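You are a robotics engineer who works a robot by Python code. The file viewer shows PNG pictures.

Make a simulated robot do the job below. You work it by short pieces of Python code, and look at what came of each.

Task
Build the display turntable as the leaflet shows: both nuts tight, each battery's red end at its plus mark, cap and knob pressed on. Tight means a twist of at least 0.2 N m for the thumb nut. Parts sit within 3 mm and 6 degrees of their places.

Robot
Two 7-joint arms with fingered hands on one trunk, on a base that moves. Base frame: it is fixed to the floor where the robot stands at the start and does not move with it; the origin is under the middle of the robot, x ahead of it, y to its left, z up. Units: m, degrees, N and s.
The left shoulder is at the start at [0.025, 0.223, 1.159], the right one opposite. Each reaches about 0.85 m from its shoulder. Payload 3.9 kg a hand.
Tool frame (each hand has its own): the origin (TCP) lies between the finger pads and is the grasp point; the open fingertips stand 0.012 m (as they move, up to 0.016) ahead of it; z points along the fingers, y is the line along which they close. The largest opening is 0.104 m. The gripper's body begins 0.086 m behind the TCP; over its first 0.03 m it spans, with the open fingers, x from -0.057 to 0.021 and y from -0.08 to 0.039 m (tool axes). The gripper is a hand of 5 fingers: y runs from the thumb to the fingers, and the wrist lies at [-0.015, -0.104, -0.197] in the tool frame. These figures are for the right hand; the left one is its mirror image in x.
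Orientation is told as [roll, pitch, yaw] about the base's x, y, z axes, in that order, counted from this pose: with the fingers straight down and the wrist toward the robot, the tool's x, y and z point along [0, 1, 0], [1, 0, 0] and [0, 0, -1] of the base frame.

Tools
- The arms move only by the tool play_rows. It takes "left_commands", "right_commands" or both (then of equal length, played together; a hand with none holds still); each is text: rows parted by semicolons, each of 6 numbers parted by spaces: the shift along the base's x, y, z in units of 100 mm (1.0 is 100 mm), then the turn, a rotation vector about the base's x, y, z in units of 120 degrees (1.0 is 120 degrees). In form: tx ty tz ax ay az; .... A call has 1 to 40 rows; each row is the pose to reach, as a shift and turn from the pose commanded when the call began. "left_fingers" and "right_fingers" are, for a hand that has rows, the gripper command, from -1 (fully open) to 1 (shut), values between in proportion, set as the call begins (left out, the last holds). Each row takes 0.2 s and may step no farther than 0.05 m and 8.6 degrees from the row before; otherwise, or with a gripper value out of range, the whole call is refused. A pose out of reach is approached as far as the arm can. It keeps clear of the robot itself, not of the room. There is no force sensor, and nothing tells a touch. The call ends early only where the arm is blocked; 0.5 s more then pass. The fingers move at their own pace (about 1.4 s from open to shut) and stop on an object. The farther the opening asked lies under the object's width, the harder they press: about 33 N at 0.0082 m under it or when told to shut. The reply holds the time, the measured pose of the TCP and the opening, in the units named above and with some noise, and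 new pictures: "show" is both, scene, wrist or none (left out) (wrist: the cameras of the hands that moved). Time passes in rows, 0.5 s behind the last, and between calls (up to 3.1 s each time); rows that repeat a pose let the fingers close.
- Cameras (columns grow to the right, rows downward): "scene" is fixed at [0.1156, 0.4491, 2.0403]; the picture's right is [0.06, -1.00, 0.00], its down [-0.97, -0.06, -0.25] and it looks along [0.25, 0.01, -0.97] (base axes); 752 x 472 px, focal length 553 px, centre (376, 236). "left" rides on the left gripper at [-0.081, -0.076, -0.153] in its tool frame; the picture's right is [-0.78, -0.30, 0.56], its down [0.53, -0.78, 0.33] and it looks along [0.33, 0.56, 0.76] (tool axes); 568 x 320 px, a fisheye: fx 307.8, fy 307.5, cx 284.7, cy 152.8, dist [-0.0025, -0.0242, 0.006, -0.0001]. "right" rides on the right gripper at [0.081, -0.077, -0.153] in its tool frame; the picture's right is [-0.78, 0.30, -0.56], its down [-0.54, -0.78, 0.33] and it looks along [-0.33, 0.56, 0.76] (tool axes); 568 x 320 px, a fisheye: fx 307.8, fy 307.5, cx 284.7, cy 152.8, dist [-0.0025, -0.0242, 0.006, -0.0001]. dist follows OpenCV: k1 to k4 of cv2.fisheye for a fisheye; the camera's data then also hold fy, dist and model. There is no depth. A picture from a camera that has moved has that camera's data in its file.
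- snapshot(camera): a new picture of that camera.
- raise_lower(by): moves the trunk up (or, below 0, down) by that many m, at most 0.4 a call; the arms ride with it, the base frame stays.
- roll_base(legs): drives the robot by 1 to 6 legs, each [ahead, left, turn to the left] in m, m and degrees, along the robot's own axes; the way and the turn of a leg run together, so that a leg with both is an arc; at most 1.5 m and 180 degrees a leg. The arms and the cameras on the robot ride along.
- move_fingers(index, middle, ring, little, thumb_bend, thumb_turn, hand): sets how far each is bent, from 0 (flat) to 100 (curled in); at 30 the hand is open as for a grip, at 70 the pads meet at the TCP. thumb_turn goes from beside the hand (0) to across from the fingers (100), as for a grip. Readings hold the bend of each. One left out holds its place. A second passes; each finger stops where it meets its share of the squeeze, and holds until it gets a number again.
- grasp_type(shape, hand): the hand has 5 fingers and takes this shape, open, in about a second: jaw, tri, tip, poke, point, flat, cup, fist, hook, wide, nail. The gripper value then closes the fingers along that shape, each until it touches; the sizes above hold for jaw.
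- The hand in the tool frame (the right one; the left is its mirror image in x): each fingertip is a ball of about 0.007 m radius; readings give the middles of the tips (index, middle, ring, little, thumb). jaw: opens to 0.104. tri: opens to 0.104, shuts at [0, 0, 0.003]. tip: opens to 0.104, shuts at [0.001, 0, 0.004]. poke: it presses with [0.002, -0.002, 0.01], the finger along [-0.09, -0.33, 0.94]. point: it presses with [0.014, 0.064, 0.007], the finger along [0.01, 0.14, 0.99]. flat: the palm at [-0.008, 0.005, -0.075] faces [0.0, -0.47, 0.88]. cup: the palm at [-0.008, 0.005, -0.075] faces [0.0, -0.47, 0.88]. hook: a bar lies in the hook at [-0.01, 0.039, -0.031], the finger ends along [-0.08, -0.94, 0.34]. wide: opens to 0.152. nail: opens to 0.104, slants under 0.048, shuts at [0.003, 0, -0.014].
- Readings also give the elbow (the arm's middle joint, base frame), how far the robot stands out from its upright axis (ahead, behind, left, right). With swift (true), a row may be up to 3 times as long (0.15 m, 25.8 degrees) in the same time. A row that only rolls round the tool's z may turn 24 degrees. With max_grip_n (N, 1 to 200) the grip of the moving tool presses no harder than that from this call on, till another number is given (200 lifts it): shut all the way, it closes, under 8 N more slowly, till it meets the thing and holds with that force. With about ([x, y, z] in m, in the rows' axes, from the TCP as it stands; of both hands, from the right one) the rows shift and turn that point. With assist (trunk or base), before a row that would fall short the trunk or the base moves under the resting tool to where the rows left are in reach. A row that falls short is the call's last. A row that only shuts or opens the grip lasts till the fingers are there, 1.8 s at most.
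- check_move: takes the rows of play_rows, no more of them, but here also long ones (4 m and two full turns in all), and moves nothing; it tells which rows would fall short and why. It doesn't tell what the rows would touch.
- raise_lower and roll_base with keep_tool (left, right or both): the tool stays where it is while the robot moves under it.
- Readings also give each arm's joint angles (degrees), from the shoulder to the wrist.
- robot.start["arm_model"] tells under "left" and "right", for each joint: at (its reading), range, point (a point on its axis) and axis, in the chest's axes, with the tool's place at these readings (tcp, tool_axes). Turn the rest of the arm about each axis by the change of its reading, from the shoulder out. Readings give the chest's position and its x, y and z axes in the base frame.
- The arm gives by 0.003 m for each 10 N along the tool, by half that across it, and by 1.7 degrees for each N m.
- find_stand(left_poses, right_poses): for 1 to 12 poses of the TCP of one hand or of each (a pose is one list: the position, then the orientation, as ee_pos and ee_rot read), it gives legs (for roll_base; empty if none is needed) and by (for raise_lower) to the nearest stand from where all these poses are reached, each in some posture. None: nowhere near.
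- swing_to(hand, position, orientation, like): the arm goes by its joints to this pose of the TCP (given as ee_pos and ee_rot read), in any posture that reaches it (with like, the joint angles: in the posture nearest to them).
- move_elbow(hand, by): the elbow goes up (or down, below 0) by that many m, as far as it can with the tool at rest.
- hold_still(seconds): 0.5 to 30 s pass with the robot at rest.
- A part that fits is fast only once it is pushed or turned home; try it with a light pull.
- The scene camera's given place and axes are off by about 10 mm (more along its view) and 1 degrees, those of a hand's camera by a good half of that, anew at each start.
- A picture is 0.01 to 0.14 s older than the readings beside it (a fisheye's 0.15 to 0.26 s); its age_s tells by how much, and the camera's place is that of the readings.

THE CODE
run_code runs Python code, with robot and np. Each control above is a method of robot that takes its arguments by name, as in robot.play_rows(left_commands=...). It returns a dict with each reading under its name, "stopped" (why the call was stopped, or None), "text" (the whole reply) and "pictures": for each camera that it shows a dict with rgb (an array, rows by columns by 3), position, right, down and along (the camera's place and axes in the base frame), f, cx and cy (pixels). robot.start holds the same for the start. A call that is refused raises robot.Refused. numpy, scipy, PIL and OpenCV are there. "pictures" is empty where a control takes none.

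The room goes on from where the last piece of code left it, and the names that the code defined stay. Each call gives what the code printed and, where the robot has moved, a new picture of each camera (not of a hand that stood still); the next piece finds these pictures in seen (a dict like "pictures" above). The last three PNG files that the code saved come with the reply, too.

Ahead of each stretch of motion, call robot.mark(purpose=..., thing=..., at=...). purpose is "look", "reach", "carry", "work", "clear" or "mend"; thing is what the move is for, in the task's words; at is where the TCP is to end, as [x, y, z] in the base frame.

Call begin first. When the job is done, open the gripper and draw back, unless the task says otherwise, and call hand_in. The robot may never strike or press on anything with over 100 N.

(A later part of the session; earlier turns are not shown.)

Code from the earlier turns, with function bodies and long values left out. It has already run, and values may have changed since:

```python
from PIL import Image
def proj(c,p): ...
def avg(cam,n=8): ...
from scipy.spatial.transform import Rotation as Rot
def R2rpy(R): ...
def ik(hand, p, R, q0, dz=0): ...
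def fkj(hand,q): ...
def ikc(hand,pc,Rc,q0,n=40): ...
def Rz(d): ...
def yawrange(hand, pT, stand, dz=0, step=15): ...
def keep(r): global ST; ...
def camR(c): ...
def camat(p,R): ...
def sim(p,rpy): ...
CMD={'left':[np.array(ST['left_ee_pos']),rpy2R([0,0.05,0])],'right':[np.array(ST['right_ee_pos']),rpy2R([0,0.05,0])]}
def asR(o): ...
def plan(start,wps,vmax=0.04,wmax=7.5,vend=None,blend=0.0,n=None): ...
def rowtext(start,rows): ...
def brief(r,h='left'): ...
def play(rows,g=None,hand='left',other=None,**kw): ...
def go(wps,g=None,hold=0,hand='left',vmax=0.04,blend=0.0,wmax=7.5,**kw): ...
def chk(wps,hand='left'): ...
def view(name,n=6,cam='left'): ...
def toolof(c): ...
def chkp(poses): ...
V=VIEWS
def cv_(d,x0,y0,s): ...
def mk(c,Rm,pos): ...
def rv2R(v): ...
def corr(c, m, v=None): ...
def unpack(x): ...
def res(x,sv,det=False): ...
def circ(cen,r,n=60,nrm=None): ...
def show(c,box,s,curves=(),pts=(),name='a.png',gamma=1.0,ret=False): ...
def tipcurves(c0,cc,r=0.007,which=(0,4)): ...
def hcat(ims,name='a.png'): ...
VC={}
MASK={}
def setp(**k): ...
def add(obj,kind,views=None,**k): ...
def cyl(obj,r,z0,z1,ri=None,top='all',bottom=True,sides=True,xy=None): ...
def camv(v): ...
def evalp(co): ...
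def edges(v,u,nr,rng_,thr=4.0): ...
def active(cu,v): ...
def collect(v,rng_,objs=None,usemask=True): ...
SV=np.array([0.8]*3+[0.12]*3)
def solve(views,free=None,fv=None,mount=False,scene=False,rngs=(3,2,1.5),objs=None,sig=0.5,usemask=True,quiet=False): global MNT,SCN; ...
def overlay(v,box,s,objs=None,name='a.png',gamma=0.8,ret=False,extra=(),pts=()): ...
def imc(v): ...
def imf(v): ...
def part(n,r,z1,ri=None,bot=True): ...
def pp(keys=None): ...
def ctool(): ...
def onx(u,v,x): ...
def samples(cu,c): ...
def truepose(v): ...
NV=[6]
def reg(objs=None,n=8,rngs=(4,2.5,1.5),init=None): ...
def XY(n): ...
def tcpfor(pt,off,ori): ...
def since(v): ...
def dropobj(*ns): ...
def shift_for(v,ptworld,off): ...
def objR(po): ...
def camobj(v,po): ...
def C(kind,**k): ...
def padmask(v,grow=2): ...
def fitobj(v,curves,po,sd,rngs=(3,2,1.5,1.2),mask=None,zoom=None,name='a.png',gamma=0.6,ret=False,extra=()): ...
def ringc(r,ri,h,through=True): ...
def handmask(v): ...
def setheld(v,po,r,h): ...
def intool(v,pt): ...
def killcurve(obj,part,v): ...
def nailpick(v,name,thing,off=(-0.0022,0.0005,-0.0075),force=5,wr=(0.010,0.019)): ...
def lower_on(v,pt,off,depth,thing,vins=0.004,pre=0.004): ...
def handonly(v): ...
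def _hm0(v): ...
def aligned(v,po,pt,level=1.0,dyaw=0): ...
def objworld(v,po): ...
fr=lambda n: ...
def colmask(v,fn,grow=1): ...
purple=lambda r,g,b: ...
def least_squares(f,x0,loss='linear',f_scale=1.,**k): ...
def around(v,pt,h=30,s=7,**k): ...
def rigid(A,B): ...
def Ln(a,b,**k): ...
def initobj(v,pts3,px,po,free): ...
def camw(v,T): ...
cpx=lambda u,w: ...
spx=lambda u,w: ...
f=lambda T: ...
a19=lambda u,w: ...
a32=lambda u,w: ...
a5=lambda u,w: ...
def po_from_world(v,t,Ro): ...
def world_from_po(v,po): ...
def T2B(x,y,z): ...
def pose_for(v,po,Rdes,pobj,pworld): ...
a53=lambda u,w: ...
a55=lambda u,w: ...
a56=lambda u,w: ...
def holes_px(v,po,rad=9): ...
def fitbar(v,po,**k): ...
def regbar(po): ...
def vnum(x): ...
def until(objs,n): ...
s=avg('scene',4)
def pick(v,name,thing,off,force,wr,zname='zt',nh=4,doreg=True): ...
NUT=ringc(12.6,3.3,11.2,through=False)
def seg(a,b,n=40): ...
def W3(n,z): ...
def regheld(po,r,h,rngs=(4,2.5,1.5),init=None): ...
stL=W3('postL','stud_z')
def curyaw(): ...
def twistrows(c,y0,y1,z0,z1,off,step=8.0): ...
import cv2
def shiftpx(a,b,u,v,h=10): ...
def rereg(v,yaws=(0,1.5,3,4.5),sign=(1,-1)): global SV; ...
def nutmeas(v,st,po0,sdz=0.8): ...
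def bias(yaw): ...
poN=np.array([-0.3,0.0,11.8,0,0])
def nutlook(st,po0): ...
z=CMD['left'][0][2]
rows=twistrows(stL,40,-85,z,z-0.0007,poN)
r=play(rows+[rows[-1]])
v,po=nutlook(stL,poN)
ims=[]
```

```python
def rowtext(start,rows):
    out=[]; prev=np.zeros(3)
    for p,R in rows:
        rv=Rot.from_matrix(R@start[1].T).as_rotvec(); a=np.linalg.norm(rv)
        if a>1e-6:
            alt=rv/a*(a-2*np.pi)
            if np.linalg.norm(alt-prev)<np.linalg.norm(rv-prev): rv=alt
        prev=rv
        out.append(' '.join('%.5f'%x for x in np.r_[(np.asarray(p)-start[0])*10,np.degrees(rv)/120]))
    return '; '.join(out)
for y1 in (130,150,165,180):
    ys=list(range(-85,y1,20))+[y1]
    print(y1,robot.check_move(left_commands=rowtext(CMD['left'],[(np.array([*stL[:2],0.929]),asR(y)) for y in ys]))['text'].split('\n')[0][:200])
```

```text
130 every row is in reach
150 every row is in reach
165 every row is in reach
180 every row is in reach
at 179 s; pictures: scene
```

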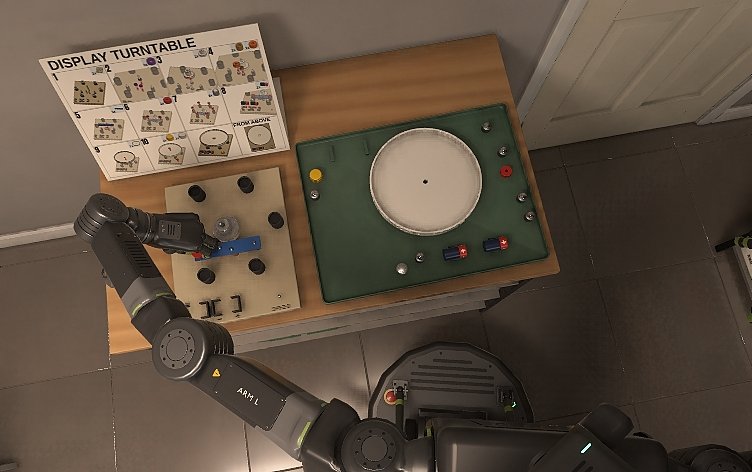

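```python
def G(mm): return 1-2*mm/103.7
def nutfree(st,zb=917.):
    v='L%d'%NV[0]; NV[0]+=1; view(v,8); VC[v]=np.zeros(6)
    po0=np.r_[intool(v,[st[0],st[1],zb/1000]),0,0]; setheld(v,po0,13.6,12.2); MASK[v]=handmask(v)|handonly(v)
    rereg(v); po0=np.r_[intool(v,[st[0],st[1],zb/1000]),0,0]
    return v,nutmeas(v,st,po0,sdz=1.5)
robot.mark(purpose="work",thing="thumb nut",at=[round(stL[0],3),round(stL[1],3),0.929])
p0=CMD['left'][0].copy()
r=play([(p0+[0,0,0.001],CMD['left'][1])]*2,g=G(40)); 
v,po=nutfree(stL)
```

```text
t 179.5 left pos [0.3469, 0.8549, 0.9291] rot [0.1, -0.2, -85.0] err mm [ 1.2 -0.6  0.3] deg [-0.2 -0.1  0. ] w 0.0281 | stopped: None
   q [61.2, 64.5, -57.3, 26.6, 109.6, -103.6, -124.2] elbow [0.138, 0.7514, 1.1735] chest [-0.0431, 0.2396, 1.2395] bend [60.0, 61.0, 100.0, 100.0, 57.0, 100.0]
L72 score 579 0.16 VC [-0.   -0.07  1.11  0.03  0.14 -0.03] true [346.1 856.1 928. ] [ -0.04   0.05 -85.01] true-CMD [ 0.4  0.6 -0.8]
stud top in tool [-0.84 -0.82  9.32]
fit [-1.59 -1.44  9.24 -0.93  0.51] sd [0.2  0.22 0.35 0.62 0.51] n 137 med 0.25
nut (array([344.3931, 857.3531, 918.793 ]), array([-0.5431,  0.8367]))
on axis: bottom z 917.41, side miss 0.08
at 180 s; pictures: scene, left, a.png
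```

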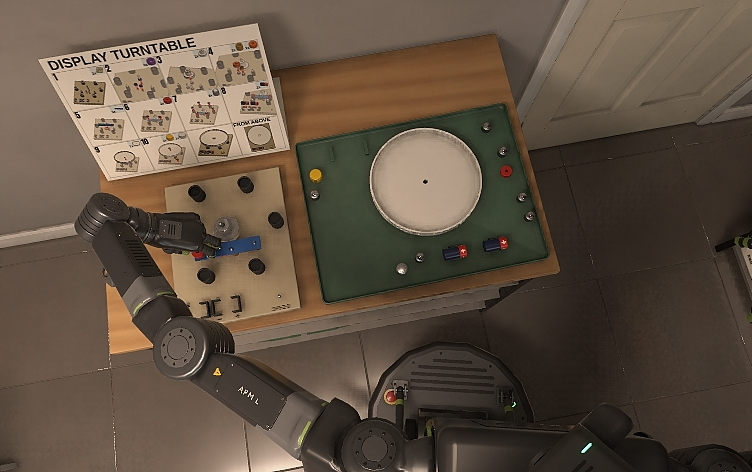

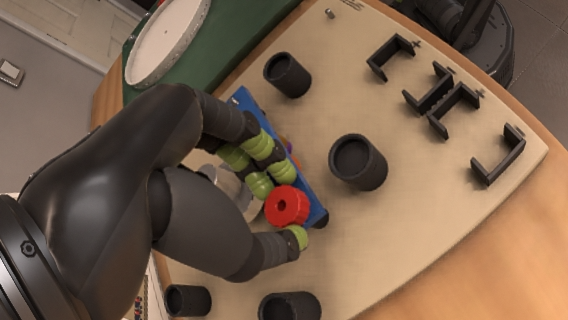

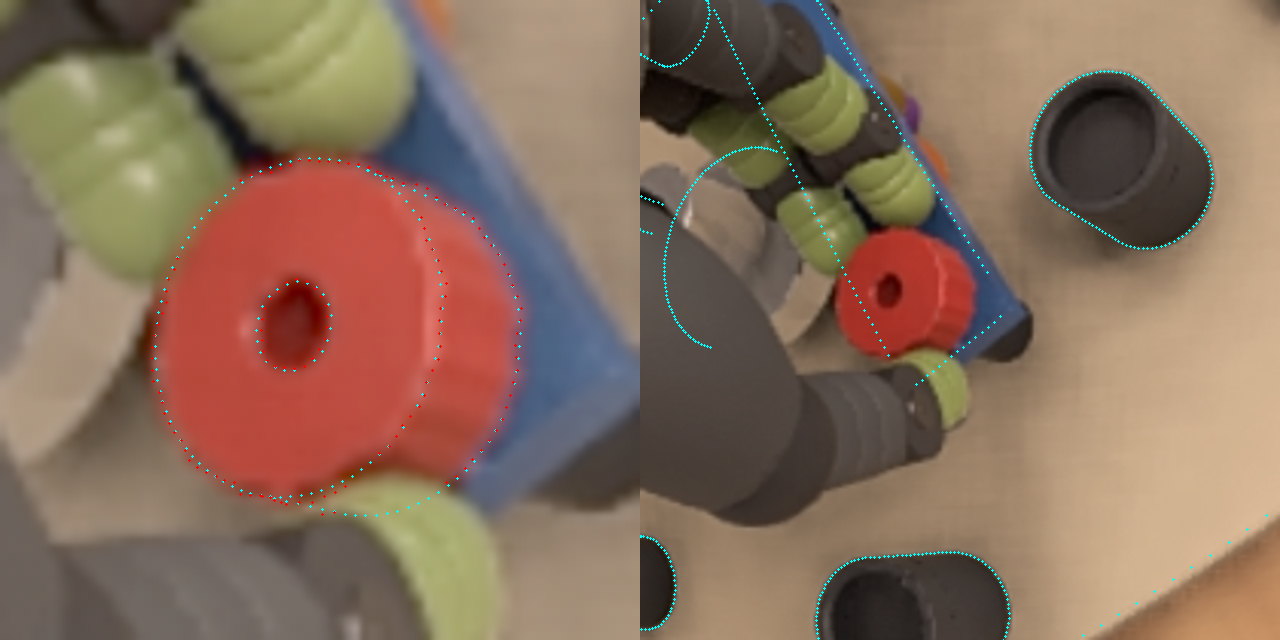

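```python
rows=twistrows(stL,-85,160,0.9295,0.9295,(0,0.2),step=12.)
rows=[(p+[0,0,0.002*min(1,k/2,(len(rows)-1-k)/2)],R) for k,(p,R) in enumerate(rows)]
r=play(rows+[rows[-1]],swift=True)
v,po=nutfree(stL)
```

```text
t 184.8 left pos [0.3444, 0.8548, 0.9293] rot [-0.2, 0.0, 160.2] err mm [ 0.7 -1.7 -0.2] deg [ 0.2 -0.1  0.2] w 0.0397 | stopped: None
   q [61.6, 63.5, -64.4, 58.3, 61.8, -115.7, 149.8] elbow [0.1431, 0.7481, 1.1699] chest [-0.0431, 0.2402, 1.2383] bend [55.0, 55.0, 95.0, 96.0, 55.0, 100.0]
L73 score 278 0.2 VC [ 0.09  0.64  0.03 -0.01  0.12 -0.  ] true [345.6 855.8 928.7] [  0.     0.05 160.24] true-CMD [ 1.9 -0.7 -0.8]
stud top in tool [-0.84  0.71 10.02]
fit [-2.   -0.54  9.71  0.6   0.56] sd [0.2  0.2  0.33 0.6  0.54] n 153 med 0.26
nut (array([346.7627, 857.4676, 919.0228]), array([-0.4246,  0.7459]))
on axis: bottom z 916.61, side miss 0.08
at 185 s; pictures: scene, left, a.png
```

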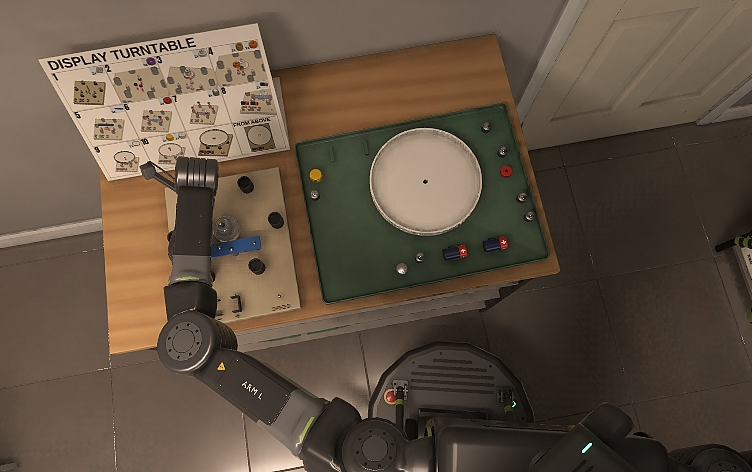

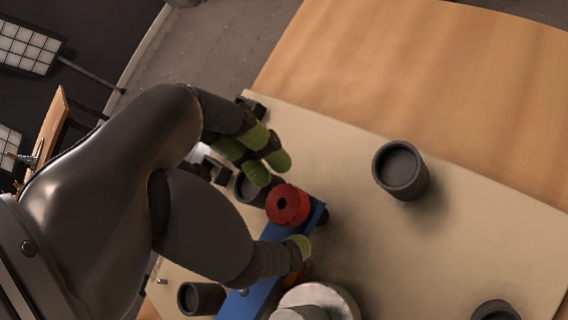

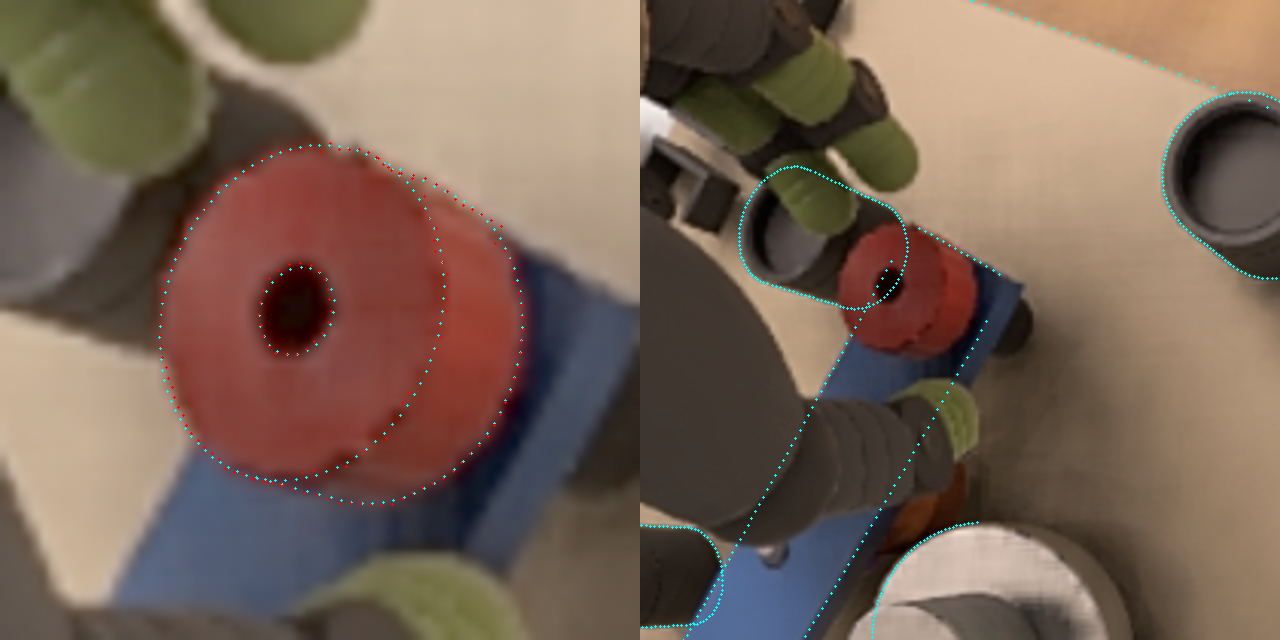

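```python
print('L69 again:'); nutmeas('L69',stL,[-0.8,-0.35,12,0,0])
def bias(yaw): return np.array([0.8,0.1,0])/1000+Rz(yaw)@np.array([-1.1,-0.3,0])/1000
print([ (y,(bias(y)*1000).round(1)) for y in (160,130,40,-85)])
p0=CMD['left'][0].copy()
r=play([(p0+[-0.0003,0.0007,0],CMD['left'][1])]*4,g=1,max_grip_n=22); print(r['left_fingertips'])
z=CMD['left'][0][2]
rows=twistrows(stL,160,-85,z,z-0.002,(0,0.2),step=8.3)
r=play(rows+[rows[-1]]); print(r['left_fingertips'])
v,po=nutlook(stL,poN)
```

```text
L69 again:
stud top in tool [-0.17  0.38 11.14]
fit [-1.41 -0.89 10.39  1.87 -0.8 ] sd [0.22 0.25 0.38 0.69 0.55] n 122 med 0.31
nut (array([346.9609, 856.6186, 919.4687]), array([-1.732 ,  0.6735]))
on axis: bottom z 916.96, side miss 0.05
[(160, array([1.9, 0. , 0. ])), (130, array([ 1.7, -0.5,  0. ])), (40, array([ 0.2, -0.8,  0. ])), (-85, array([0.4, 1.2, 0. ]))]
t 186.7 left pos [0.3446, 0.8548, 0.9288] rot [0.0, 0.0, 160.1] err mm [ 1.2 -2.4 -0.7] deg [0.  0.  0.1] w 0.0175 | stopped: None
   q [61.5, 63.4, -64.4, 58.3, 61.7, -115.7, 149.6] elbow [0.1449, 0.7467, 1.1675] chest [-0.0432, 0.2405, 1.2384] bend [64.0, 65.0, 100.0, 100.0, 62.0, 100.0]
[[-0.009, 0.0152, 0.0045], [0.0092, 0.0145, 0.004], [0.0248, -0.0056, -0.0633], [0.0369, -0.0076, -0.0677], [0.0003, -0.0176, 0.0022]]
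t 193.3 left pos [0.3444, 0.8552, 0.9277] rot [0.1, -0.2, -85.0] err mm [-0.4 -0.6  0.2] deg [-0.2 -0.1  0. ] w 0.0155 | stopped: None
   q [68.3, 65.8, -78.7, 26.8, 124.0, -100.2, -125.9] elbow [0.1379, 0.7539, 1.1882] chest [-0.0427, 0.2401, 1.2416] bend [65.0, 66.0, 100.0, 100.0, 62.0, 100.0]
[[-0.0088, 0.0141, 0.0041], [0.0092, 0.0128, 0.0036], [0.0246, -0.0043, -0.0646], [0.0366, -0.0057, -0.0711], [0.0003, -0.0176, 0.0022]]
L74 score 560 0.16 VC [ 0.75  1.64 -0.29  0.05  0.17  1.75] true [345.5 856.6 928.8] [ -0.08  -0.11 -83.27] true-CMD [0.8 0.8 1.3]
stud top in tool [-0.29 -0.24 10.04]
fit [-0.78 -0.44 11.24 -1.19  0.97] sd [0.2  0.23 0.36 0.72 0.54] n 111 med 0.2
nut (array([344.6882, 856.9477, 917.5227]), array([-1.0373,  1.1796]))
on axis: bottom z 916.83, side miss 0.20
at 193 s; pictures: scene, left, a.png
```

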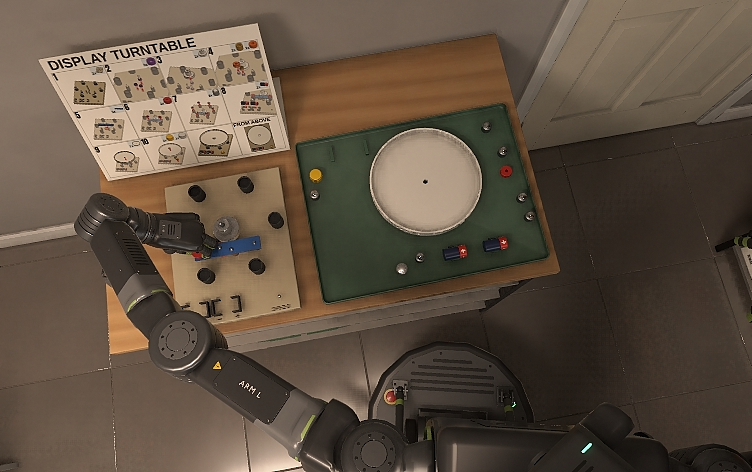

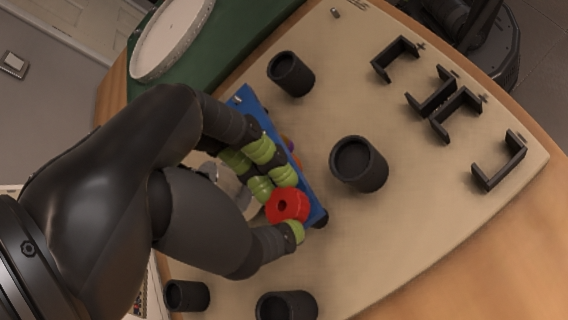

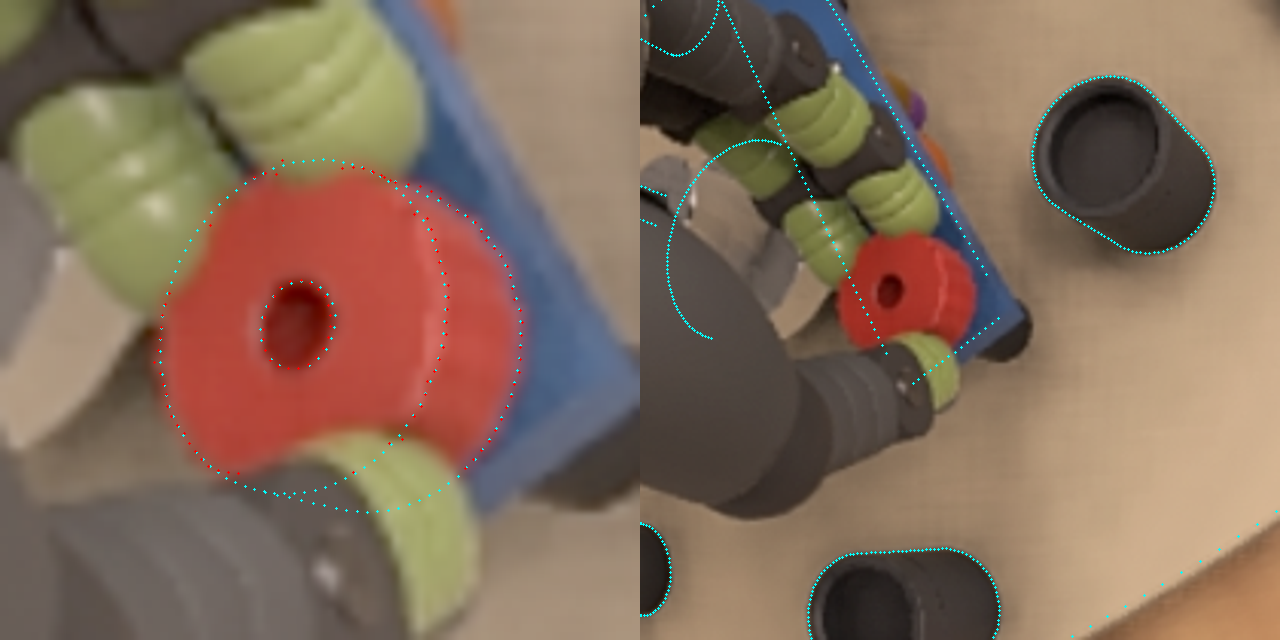

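```python
def unwind(st,y1,z,step=12.):
    p0,R0=CMD['left']; y0=curyaw(); y0=y0 if y0<y1-30 else y0-360
    rows=twistrows(st,y0,y1,z,z,(0,0.2),step=step)
    rows=[(p+[0,0,0.002*min(1,(k+1)/2,(len(rows)-1-k)/2)],R) for k,(p,R) in enumerate(rows)]
    rows=[(p0+[0,0,0.0005],R0)]*3+rows+[rows[-1]]
    t=robot.check_move(left_commands=rowtext(CMD['left'],rows))['text'].split('\n')[0]
    assert t.startswith('every row'),t
    return play(rows,g=G(40),swift=True)
r=unwind(stL,160,0.9285)
v,po=nutfree(stL,916)
```

```text
t 200.0 left pos [0.3443, 0.8558, 0.9294] rot [-0.1, 0.1, 160.2] err mm [ 0.9 -0.9  0.9] deg [ 0.1 -0.1  0.2] w 0.0392 | stopped: None
   q [61.4, 63.6, -64.0, 58.4, 61.7, -115.7, 149.7] elbow [0.1423, 0.7466, 1.1666] chest [-0.0439, 0.2382, 1.2387] bend [55.0, 55.0, 95.0, 96.0, 54.0, 100.0]
L75 score 261 0.21 VC [ 1.36  1.41  0.51 -0.02  0.03  0.05] true [345.6 856.7 928. ] [ -0.11   0.18 160.16] true-CMD [ 2.1 -0.1 -0.5]
stud top in tool [0.02 0.45 9.32]
fit [-1.02 -0.48  9.99 -0.17  0.73] sd [0.19 0.2  0.32 0.58 0.52] n 158 med 0.19
nut (array([346.4233, 857.4643, 918.0598]), array([0.1935, 0.5875]))
on axis: bottom z 916.08, side miss 0.06
at 200 s; pictures: scene, left, a.png
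```

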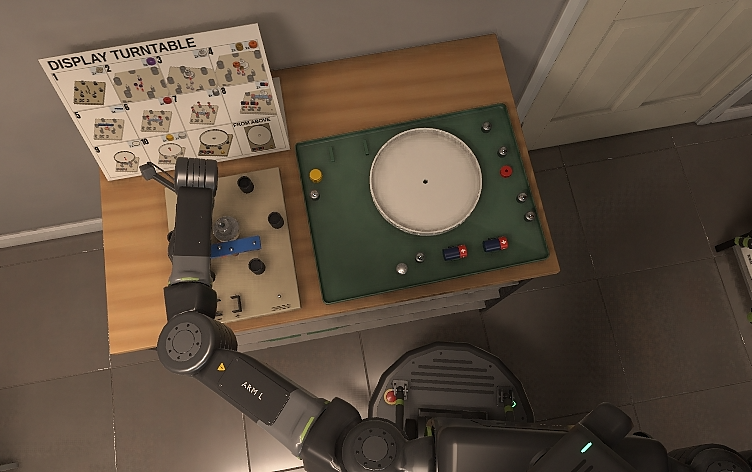

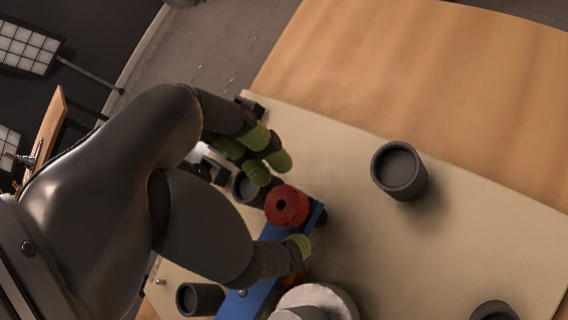

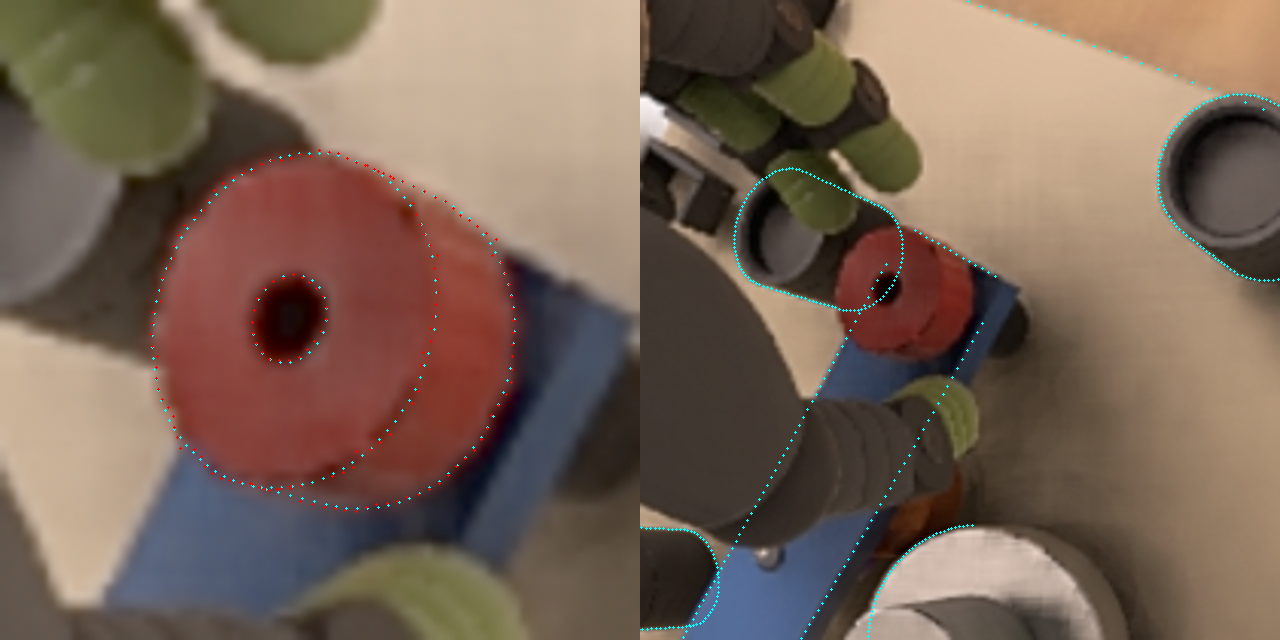

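```python
S_ref=s
def basemoved():
    s2=avg('scene',4); o=[shiftpx(S_ref,s2,u,w,13) for u,w in [(245,185),(276,220),(278,168),(281,296),(256,266)]]
    o=[x for x in o if x is not None and x[2]>0.93]; m=max(np.hypot(x[0],x[1]) for x in o); print('base shift px',round(float(m),2),len(o)); return m
def stroke(st,y1,dz=0.0015,force=22,step=8.3):
    p0=CMD['left'][0].copy(); y0=curyaw(); y0=y0 if y0>y1 else y0+360
    r=play([tuple(CMD['left'])]*2,g=1,max_grip_n=force); assert 0.012<r['left_gripper_width']<0.024
    rows=twistrows(st,y0,y1,p0[2],p0[2]-dz,(0,0.2),step=step)
    t=robot.check_move(left_commands=rowtext(CMD['left'],rows))['text'].split('\n')[0]
    assert t.startswith('every row'),t
    r=play(rows+[rows[-1]]); print(r['left_fingertips']); return r
r=stroke(stL,-87); basemoved()
v,po=nutlook(stL,poN)
```

```text
t 201.5 left pos [0.3444, 0.8561, 0.9292] rot [-0.1, 0.1, 159.9] err mm [ 1.  -0.6  0.7] deg [ 0.1 -0.1 -0.1] w 0.0181 | stopped: None
   q [61.4, 63.6, -64.1, 58.5, 61.6, -115.6, 149.6] elbow [0.1423, 0.7466, 1.1666] chest [-0.0438, 0.2384, 1.2387] bend [64.0, 65.0, 98.0, 98.0, 61.0, 100.0]
t 208.3 left pos [0.3444, 0.8554, 0.9291] rot [0.1, -0.2, -87.0] err mm [-0.3 -0.4  2.1] deg [-0.2 -0.1  0. ] w 0.015 | stopped: None
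   q [68.2, 64.0, -77.2, 23.6, 121.7, -102.1, -128.6] elbow [0.1459, 0.748, 1.1879] chest [-0.0448, 0.2391, 1.2419] bend [66.0, 66.0, 100.0, 100.0, 62.0, 100.0]
[[-0.0091, 0.0133, 0.0036], [0.0084, 0.013, 0.0032], [0.0248, -0.0037, -0.0661], [0.0369, -0.0058, -0.071], [0.0, -0.0177, 0.0026]]
base shift px 0.13 4
L76 score 566 0.16 VC [0.41 1.26 0.83 0.38 0.29 0.18] true [345.1 856.4 927.6] [ -0.24   0.21 -86.76] true-CMD [0.3 0.6 0.6]
stud top in tool [ 0.18 -0.36  8.91]
fit [-0.2  -0.45 10.87 -1.4   0.99] sd [0.2  0.24 0.37 0.75 0.54] n 111 med 0.23
nut (array([344.7963, 856.8803, 916.7626]), array([-0.8208,  1.147 ]))
on axis: bottom z 916.26, side miss 0.20
at 208 s; pictures: scene, left, a.png
```

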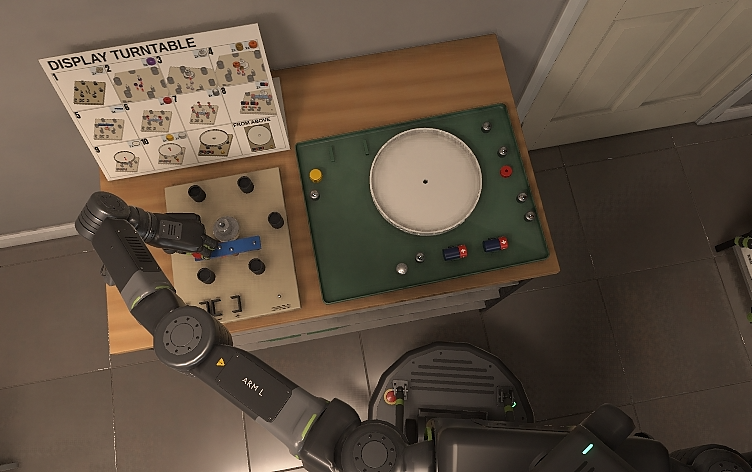

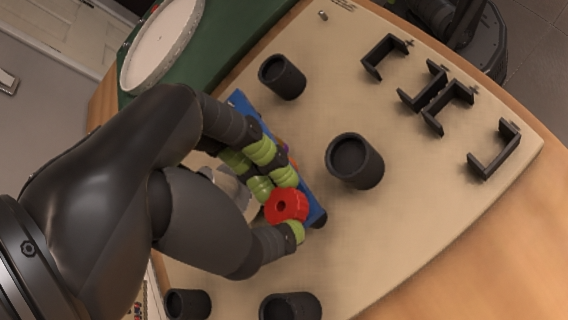

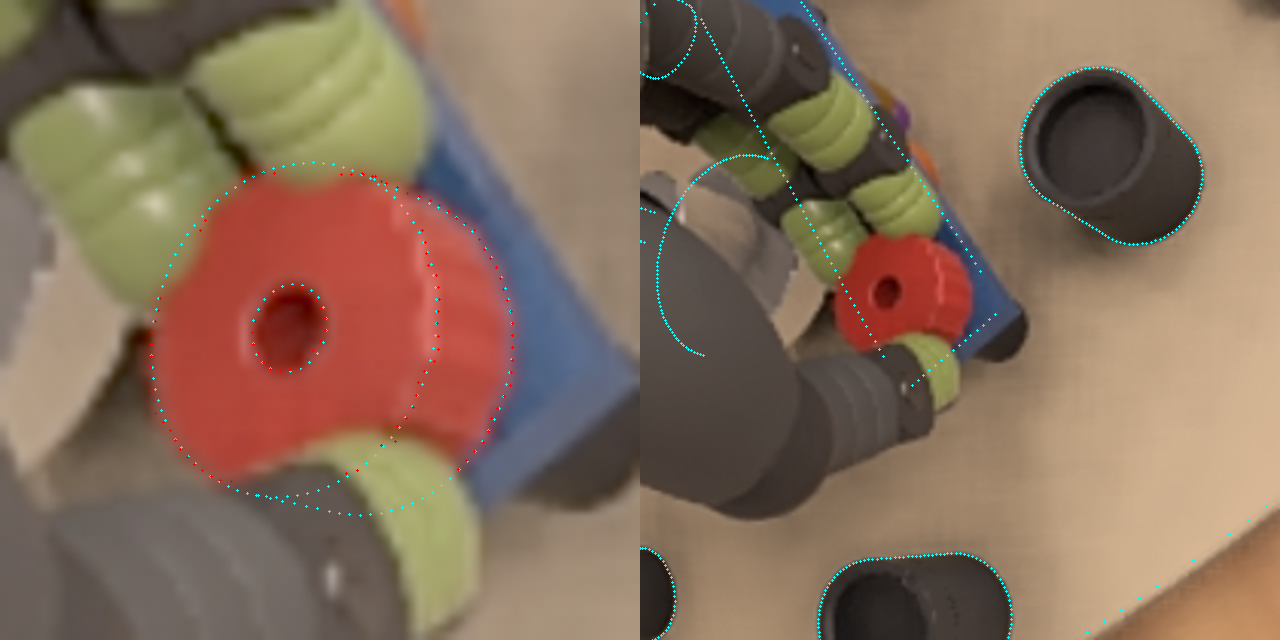

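```python
r=unwind(stL,170,0.928,step=14.)
v,po=nutfree(stL,915.5); s_=intool(v,stL); assert np.hypot(s_[0],s_[1])<2.0
r=stroke(stL,-87,dz=0.001); basemoved()
v,po=nutlook(stL,poN)
```

```text
t 214.6 left pos [0.3435, 0.8558, 0.929] rot [0.1, -0.1, 170.1] err mm [ 0.  -0.8  1. ] deg [-0.1  0.1  0.1] w 0.0398 | stopped: None
   q [66.8, 61.5, -71.8, 50.7, 68.7, -115.3, 155.9] elbow [0.1595, 0.7393, 1.179] chest [-0.0429, 0.2374, 1.2396] bend [54.0, 55.0, 95.0, 96.0, 55.0, 100.0]
L77 score 215 0.19 VC [ 0.96 -0.59 -0.68 -0.25  0.12  0.19] true [345.2 855.9 926.9] [  0.22  -0.13 170.23] true-CMD [ 1.7 -0.7 -1.1]
stud top in tool [-0.96  0.12  8.21]
fit [-2.02 -0.86  9.89  1.4  -0.52] sd [0.23 0.21 0.36 0.58 0.66] n 144 med 0.29
nut (array([346.3379, 857.6723, 917.0367]), array([-1.304 , -0.0779]))
on axis: bottom z 915.02, side miss 0.03
t 216.7 left pos [0.3435, 0.8552, 0.927] rot [0.1, -0.2, 170.0] err mm [ 0.  -1.4 -1. ] deg [-0.1  0.2  0. ] w 0.0159 | stopped: None
   q [66.8, 61.5, -71.8, 50.7, 68.7, -115.3, 155.8] elbow [0.1595, 0.7393, 1.179] chest [-0.0424, 0.2374, 1.2396] bend [64.0, 65.0, 100.0, 100.0, 62.0, 100.0]
t 223.3 left pos [0.3473, 0.854, 0.9283] rot [0.1, -0.4, -86.7] err mm [ 2.6 -1.8  1.3] deg [-0.4 -0.1  0.3] w 0.0153 | stopped: None
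   q [73.2, 64.6, -91.4, 24.3, 131.5, -100.3, -129.4] elbow [0.1482, 0.7483, 1.1918] chest [-0.0429, 0.2395, 1.2396] bend [65.0, 66.0, 100.0, 100.0, 62.0, 100.0]
[[-0.0091, 0.0141, 0.003], [0.0089, 0.0129, 0.0026], [0.0246, -0.0036, -0.0646], [0.0374, -0.0065, -0.0709], [-0.0007, -0.019, 0.0035]]
base shift px 0.14 4
L78 score 580 0.15 VC [0.18 1.65 1.43 0.08 0.14 2.34] true [345.5 857.1 927.3] [  0.01  -0.21 -84.41] true-CMD [0.8 1.3 0.3]
stud top in tool [-0.34  0.22  8.62]
fit [-0.67  0.04 11.11 -0.85  0.96] sd [0.21 0.25 0.38 0.73 0.54] n 110 med 0.2
nut (array([344.8465, 856.9439, 916.2247]), array([-1.0657,  0.9584]))
on axis: bottom z 915.72, side miss 0.11
at 223 s; pictures: scene, a.png
```

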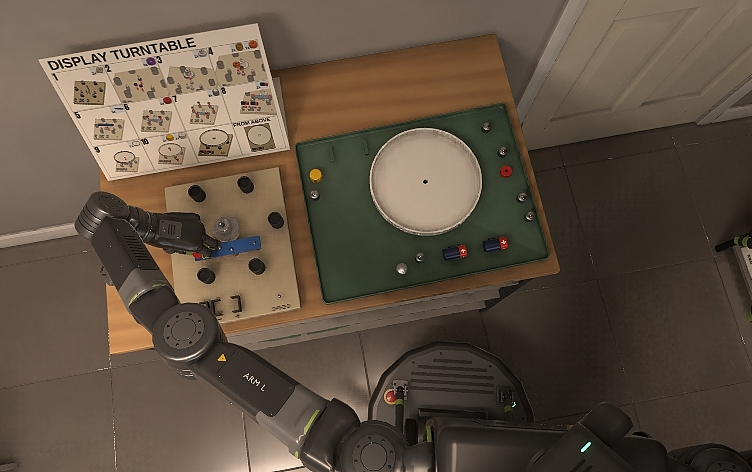

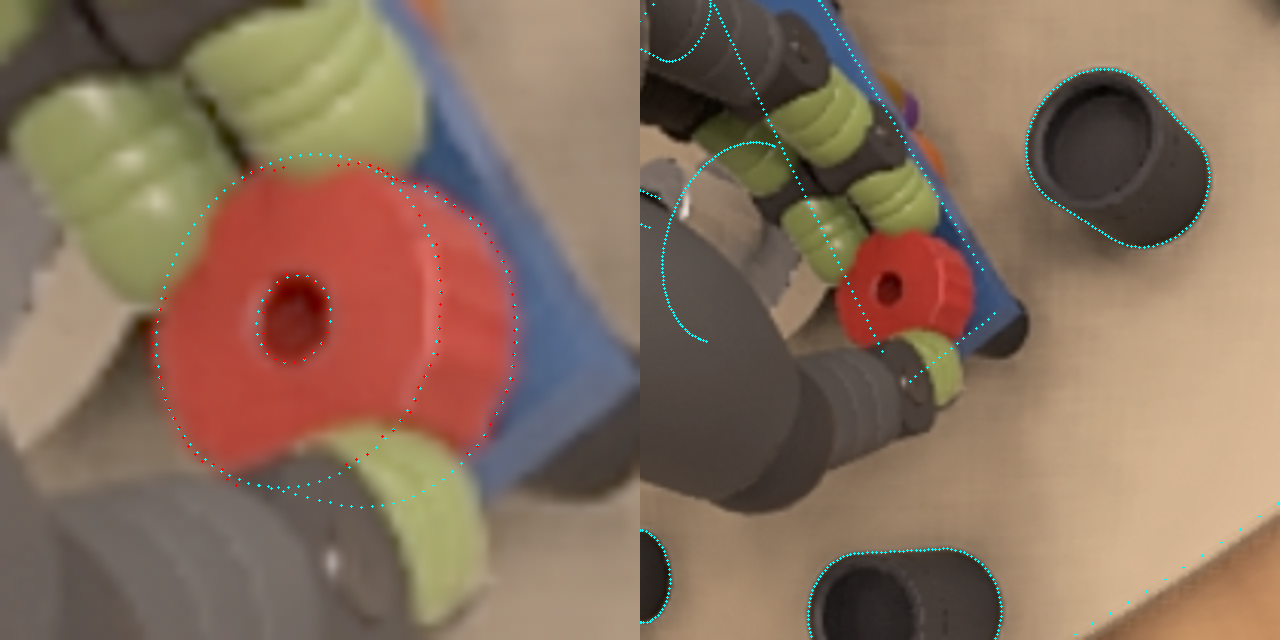

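```python
r=unwind(stL,170,0.9275,step=14.)
v,po=nutfree(stL,915.); s_=intool(v,stL); assert np.hypot(s_[0],s_[1])<2.0
r=stroke(stL,-87,dz=0.001); basemoved()
v,po=nutlook(stL,poN)
```

```text
t 229.4 left pos [0.3439, 0.8546, 0.9275] rot [0.1, 0.0, 170.2] err mm [ 0.4 -2.   0. ] deg [-0.1  0.   0.2] w 0.0398 | stopped: None
   q [64.4, 60.9, -67.8, 50.4, 66.4, -115.9, 155.5] elbow [0.1593, 0.7398, 1.1725] chest [-0.0432, 0.2396, 1.2429] bend [55.0, 55.0, 95.0, 96.0, 54.0, 100.0]
L79 score 236 0.18 VC [ 1.33 -0.79  0.52 -0.25  0.12 -2.65] true [345.7 855.7 926.2] [  0.31   0.03 167.53] true-CMD [ 2.2 -0.9 -1.3]
stud top in tool [-1.06  0.72  7.52]
fit [-2.4  -0.36  9.79  1.36 -1.5 ] sd [0.21 0.21 0.35 0.56 0.58] n 147 med 0.25
nut (array([346.5386, 857.8604, 916.4464]), array([-1.6088, -0.8586]))
on axis: bottom z 914.05, side miss 0.15
t 231.0 left pos [0.3436, 0.8548, 0.9277] rot [0.0, -0.1, 169.9] err mm [ 0.1 -1.8  0.2] deg [ 0.   0.1 -0.1] w 0.0161 | stopped: None
   q [64.4, 61.0, -67.8, 50.6, 66.3, -115.8, 155.4] elbow [0.1576, 0.7362, 1.1747] chest [-0.0434, 0.2396, 1.2429] bend [63.0, 65.0, 98.0, 99.0, 62.0, 100.0]
t 238.0 left pos [0.3467, 0.8548, 0.9268] rot [-0.3, -0.1, -87.1] err mm [ 2.  -1.   0.3] deg [-0.1  0.3 -0.1] w 0.0145 | stopped: None
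   q [71.4, 64.0, -86.3, 23.6, 127.4, -101.2, -129.3] elbow [0.149, 0.748, 1.189] chest [-0.0434, 0.2406, 1.2402] bend [64.0, 66.0, 100.0, 100.0, 61.0, 100.0]
[[-0.0077, 0.0142, 0.0042], [0.0088, 0.013, 0.0028], [0.0243, -0.0035, -0.0649], [0.0367, -0.0057, -0.0701], [-0.0009, -0.0177, 0.0025]]
base shift px 0.15 4
L80 score 575 0.17 VC [ 0.44  0.92 -0.74  0.13  0.25  0.07] true [346.  856.5 926.5] [ -0.44   0.16 -87.17] true-CMD [ 1.3  0.7 -0. ]
stud top in tool [-0.73 -0.3   7.76]
fit [-1.13 -0.43 11.02 -1.69  0.68] sd [0.21 0.25 0.38 0.78 0.54] n 108 med 0.2
nut (array([344.7694, 856.9168, 915.4576]), array([-0.3138,  1.5157]))
on axis: bottom z 914.89, side miss 0.20
at 238 s; pictures: scene, a.png
```

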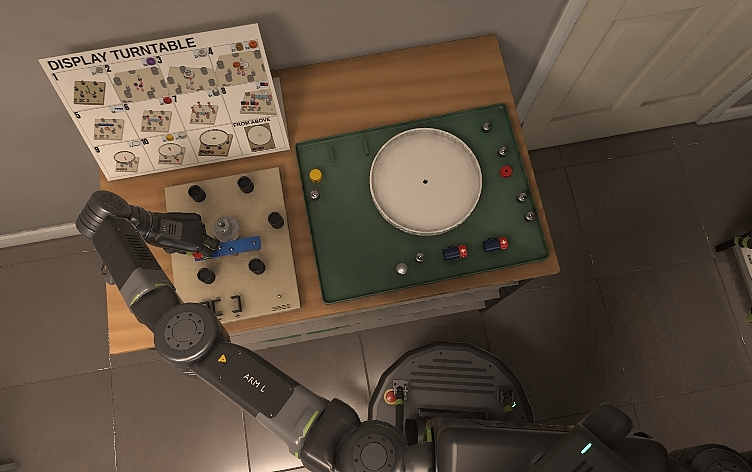

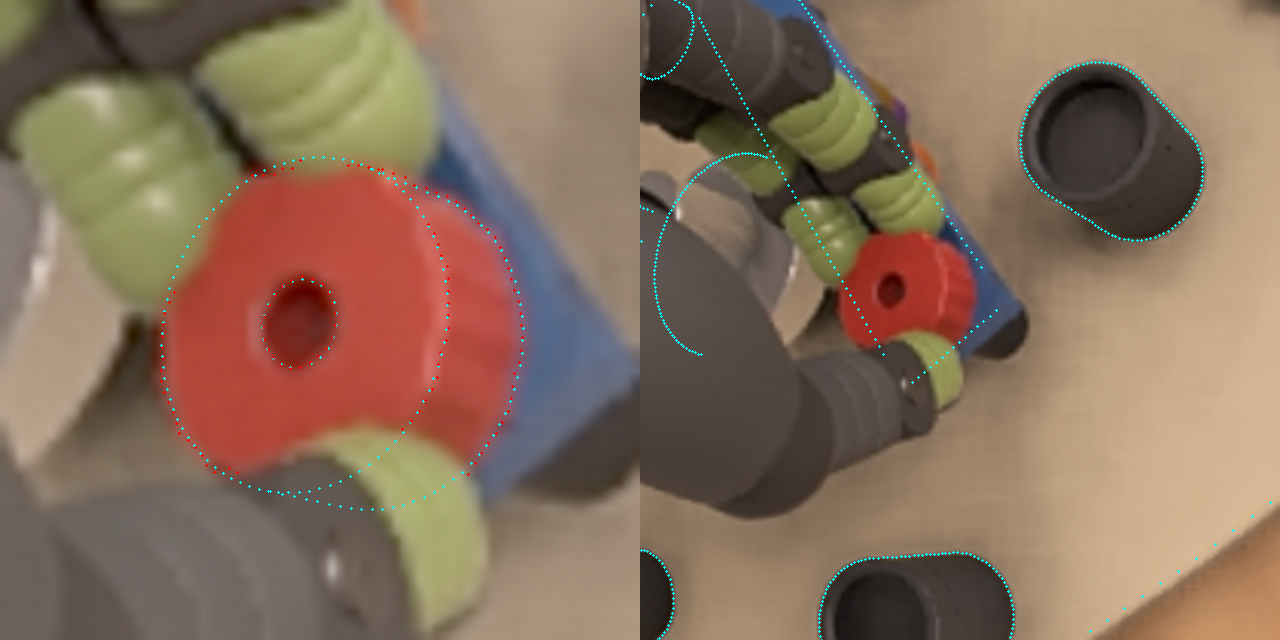

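```python
r=unwind(stL,170,0.9268,step=14.)
v,po=nutfree(stL,914.2); s_=intool(v,stL); assert np.hypot(s_[0],s_[1])<2.0
r=stroke(stL,-87,dz=0.001); basemoved()
v,po=nutlook(stL,poN)
```

```text
t 244.2 left pos [0.345, 0.8561, 0.9275] rot [0.2, -0.1, 170.1] err mm [ 1.5 -0.5  0.7] deg [-0.2  0.1  0.1] w 0.0408 | stopped: None
   q [65.7, 60.8, -70.0, 49.7, 67.5, -115.3, 155.3] elbow [0.1596, 0.7424, 1.1734] chest [-0.0439, 0.24, 1.2424] bend [54.0, 55.0, 95.0, 96.0, 55.0, 100.0]
L81 score 245 0.18 VC [ 1.21  1.67  0.21 -0.15  0.05  0.13] true [346.4 857.3 927.4] [  0.38   0.07 170.27] true-CMD [2.9 0.8 0.6]
stud top in tool [0.65 1.09 8.69]
fit [-0.67  0.24 11.79  0.34 -1.79] sd [0.23 0.21 0.36 0.59 0.63] n 140 med 0.26
nut (array([346.2612, 857.9424, 915.6071]), array([-0.6384, -1.319 ]))
on axis: bottom z 913.46, side miss 0.29
t 245.8 left pos [0.3455, 0.8565, 0.9278] rot [0.1, -0.1, 170.0] err mm [ 2.  -0.1  1. ] deg [-0.1  0.1  0. ] w 0.0188 | stopped: None
   q [65.7, 60.8, -70.0, 49.7, 67.4, -115.2, 155.1] elbow [0.1605, 0.7396, 1.1748] chest [-0.0435, 0.2402, 1.2423] bend [63.0, 64.0, 97.0, 98.0, 62.0, 100.0]
t 252.6 left pos [0.3439, 0.8557, 0.927] rot [0.3, -0.2, -86.8] err mm [-0.8 -0.1  1.2] deg [-0.2 -0.3  0.2] w 0.0169 | stopped: None
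   q [70.6, 64.2, -85.3, 23.6, 127.5, -100.8, -129.5] elbow [0.1467, 0.7491, 1.1897] chest [-0.044, 0.2405, 1.2423] bend [64.0, 66.0, 100.0, 100.0, 62.0, 99.0]
[[-0.0088, 0.0145, 0.0042], [0.0092, 0.0137, 0.0035], [0.0266, -0.0034, -0.0658], [0.037, -0.0066, -0.0704], [-0.0039, -0.0175, 0.0029]]
base shift px 0.15 4
L82 score 593 0.15 VC [ 0.25  0.46  0.76 -0.08  0.25  1.8 ] true [345.1 857.2 926.3] [ -0.03  -0.04 -84.97] true-CMD [0.4 1.4 0.5]
stud top in tool [0.06 0.44 7.63]
fit [-0.32  0.72 11.55 -2.3   0.82] sd [0.22 0.26 0.39 0.81 0.55] n 103 med 0.23
nut (array([344.8417, 856.4953, 914.799 ]), array([-0.9969,  2.2576]))
on axis: bottom z 914.69, side miss 0.46
at 253 s; pictures: scene, a.png
```

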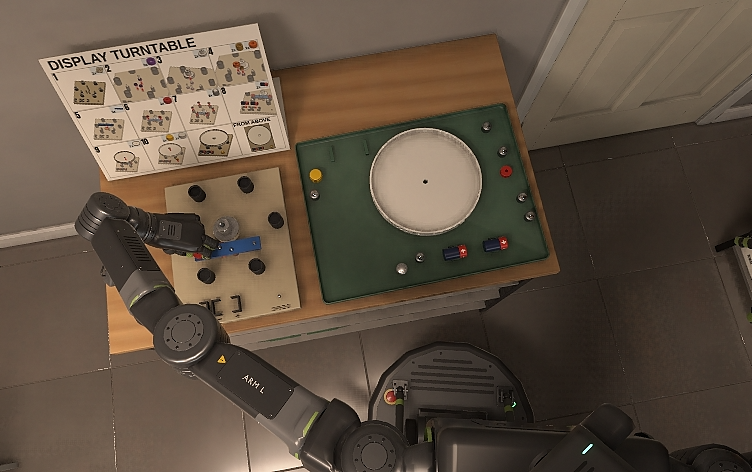

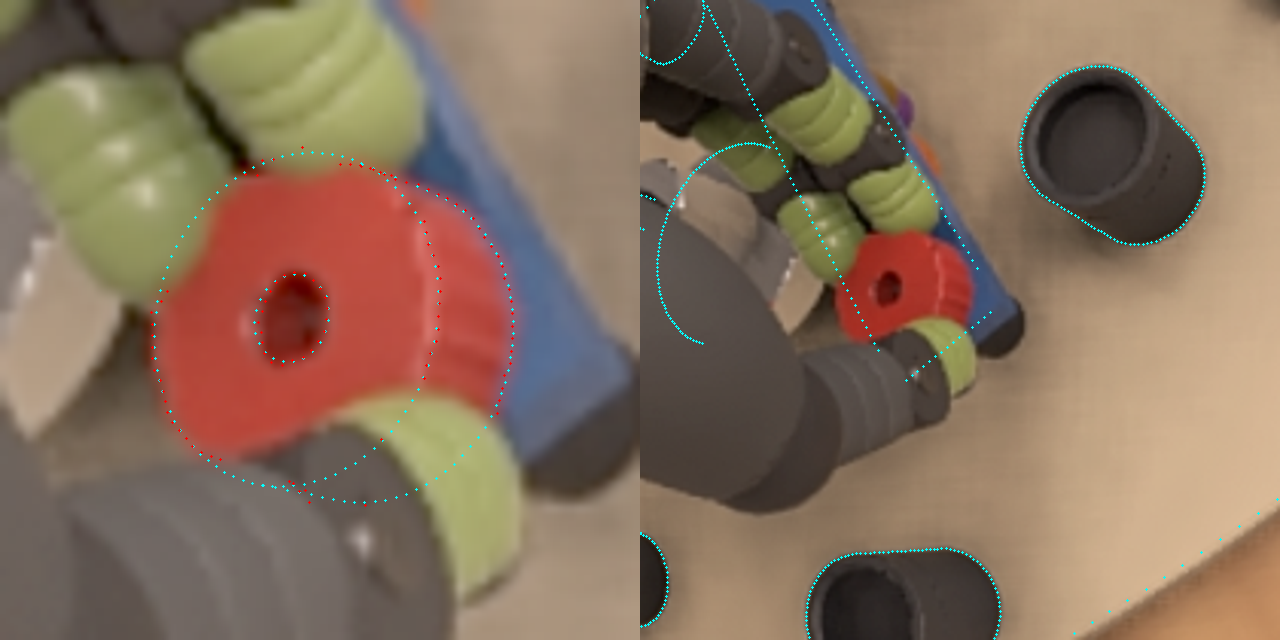

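```python
rs=[robot.snapshot(camera='left') for i in range(6)]
print([k for k in rs[0] if k not in('pictures',)])
for x in rs: print(x.get('left_ee_rot'),x.get('left_ee_pos'),x.get('left_joint angles'))
print(R2rpy(CMD['left'][1]))
```

```text
['stopped', 'text', 'taken']
None None None
None None None
None None None
None None None
None None None
None None None
[  0.   0. -87.]
at 253 s; pictures: none, as the robot has not moved
```

```python
r=unwind(stL,10,0.9258,step=14.)
v,po=nutfree(stL,913.8); s_=intool(v,stL); vpre=v; assert np.hypot(s_[0],s_[1])<2.0
print('yaw free',r['left_ee_rot'],r['left_joint angles'])
```

```text
t 256.4 left pos [0.3448, 0.856, 0.9269] rot [-0.2, -0.1, 10.2] err mm [-0.4 -1.2  1.1] deg [-0.2 -0.1  0.2] w 0.0402 | stopped: None
   q [50.0, 98.4, -77.4, 89.9, 95.4, -25.6, 1.4] elbow [-0.0192, 0.7881, 1.26] chest [-0.0448, 0.2392, 1.2394] bend [55.0, 55.0, 95.0, 96.0, 55.0, 100.0]
L83 score 545 0.18 VC [ 1.41 -1.83  0.51 -0.17 -0.05 -0.4 ] true [345.  855.3 926.8] [-0.31  0.02  9.82] true-CMD [-0.3 -1.9  1. ]
stud top in tool [1.53 0.49 8.04]
fit [ 1.32  0.25 12.79 -0.21  0.59] sd [0.22 0.23 0.37 0.63 0.52] n 147 med 0.29
nut (array([345.0071, 856.5287, 913.9726]), array([-0.1314, -0.3107]))
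on axis: bottom z 913.50, side miss 0.00
yaw free [-0.2, -0.1, 10.2] [50.0, 98.4, -77.4, 89.9, 95.4, -25.6, 1.4]
at 256 s; pictures: scene, left, a.png
```

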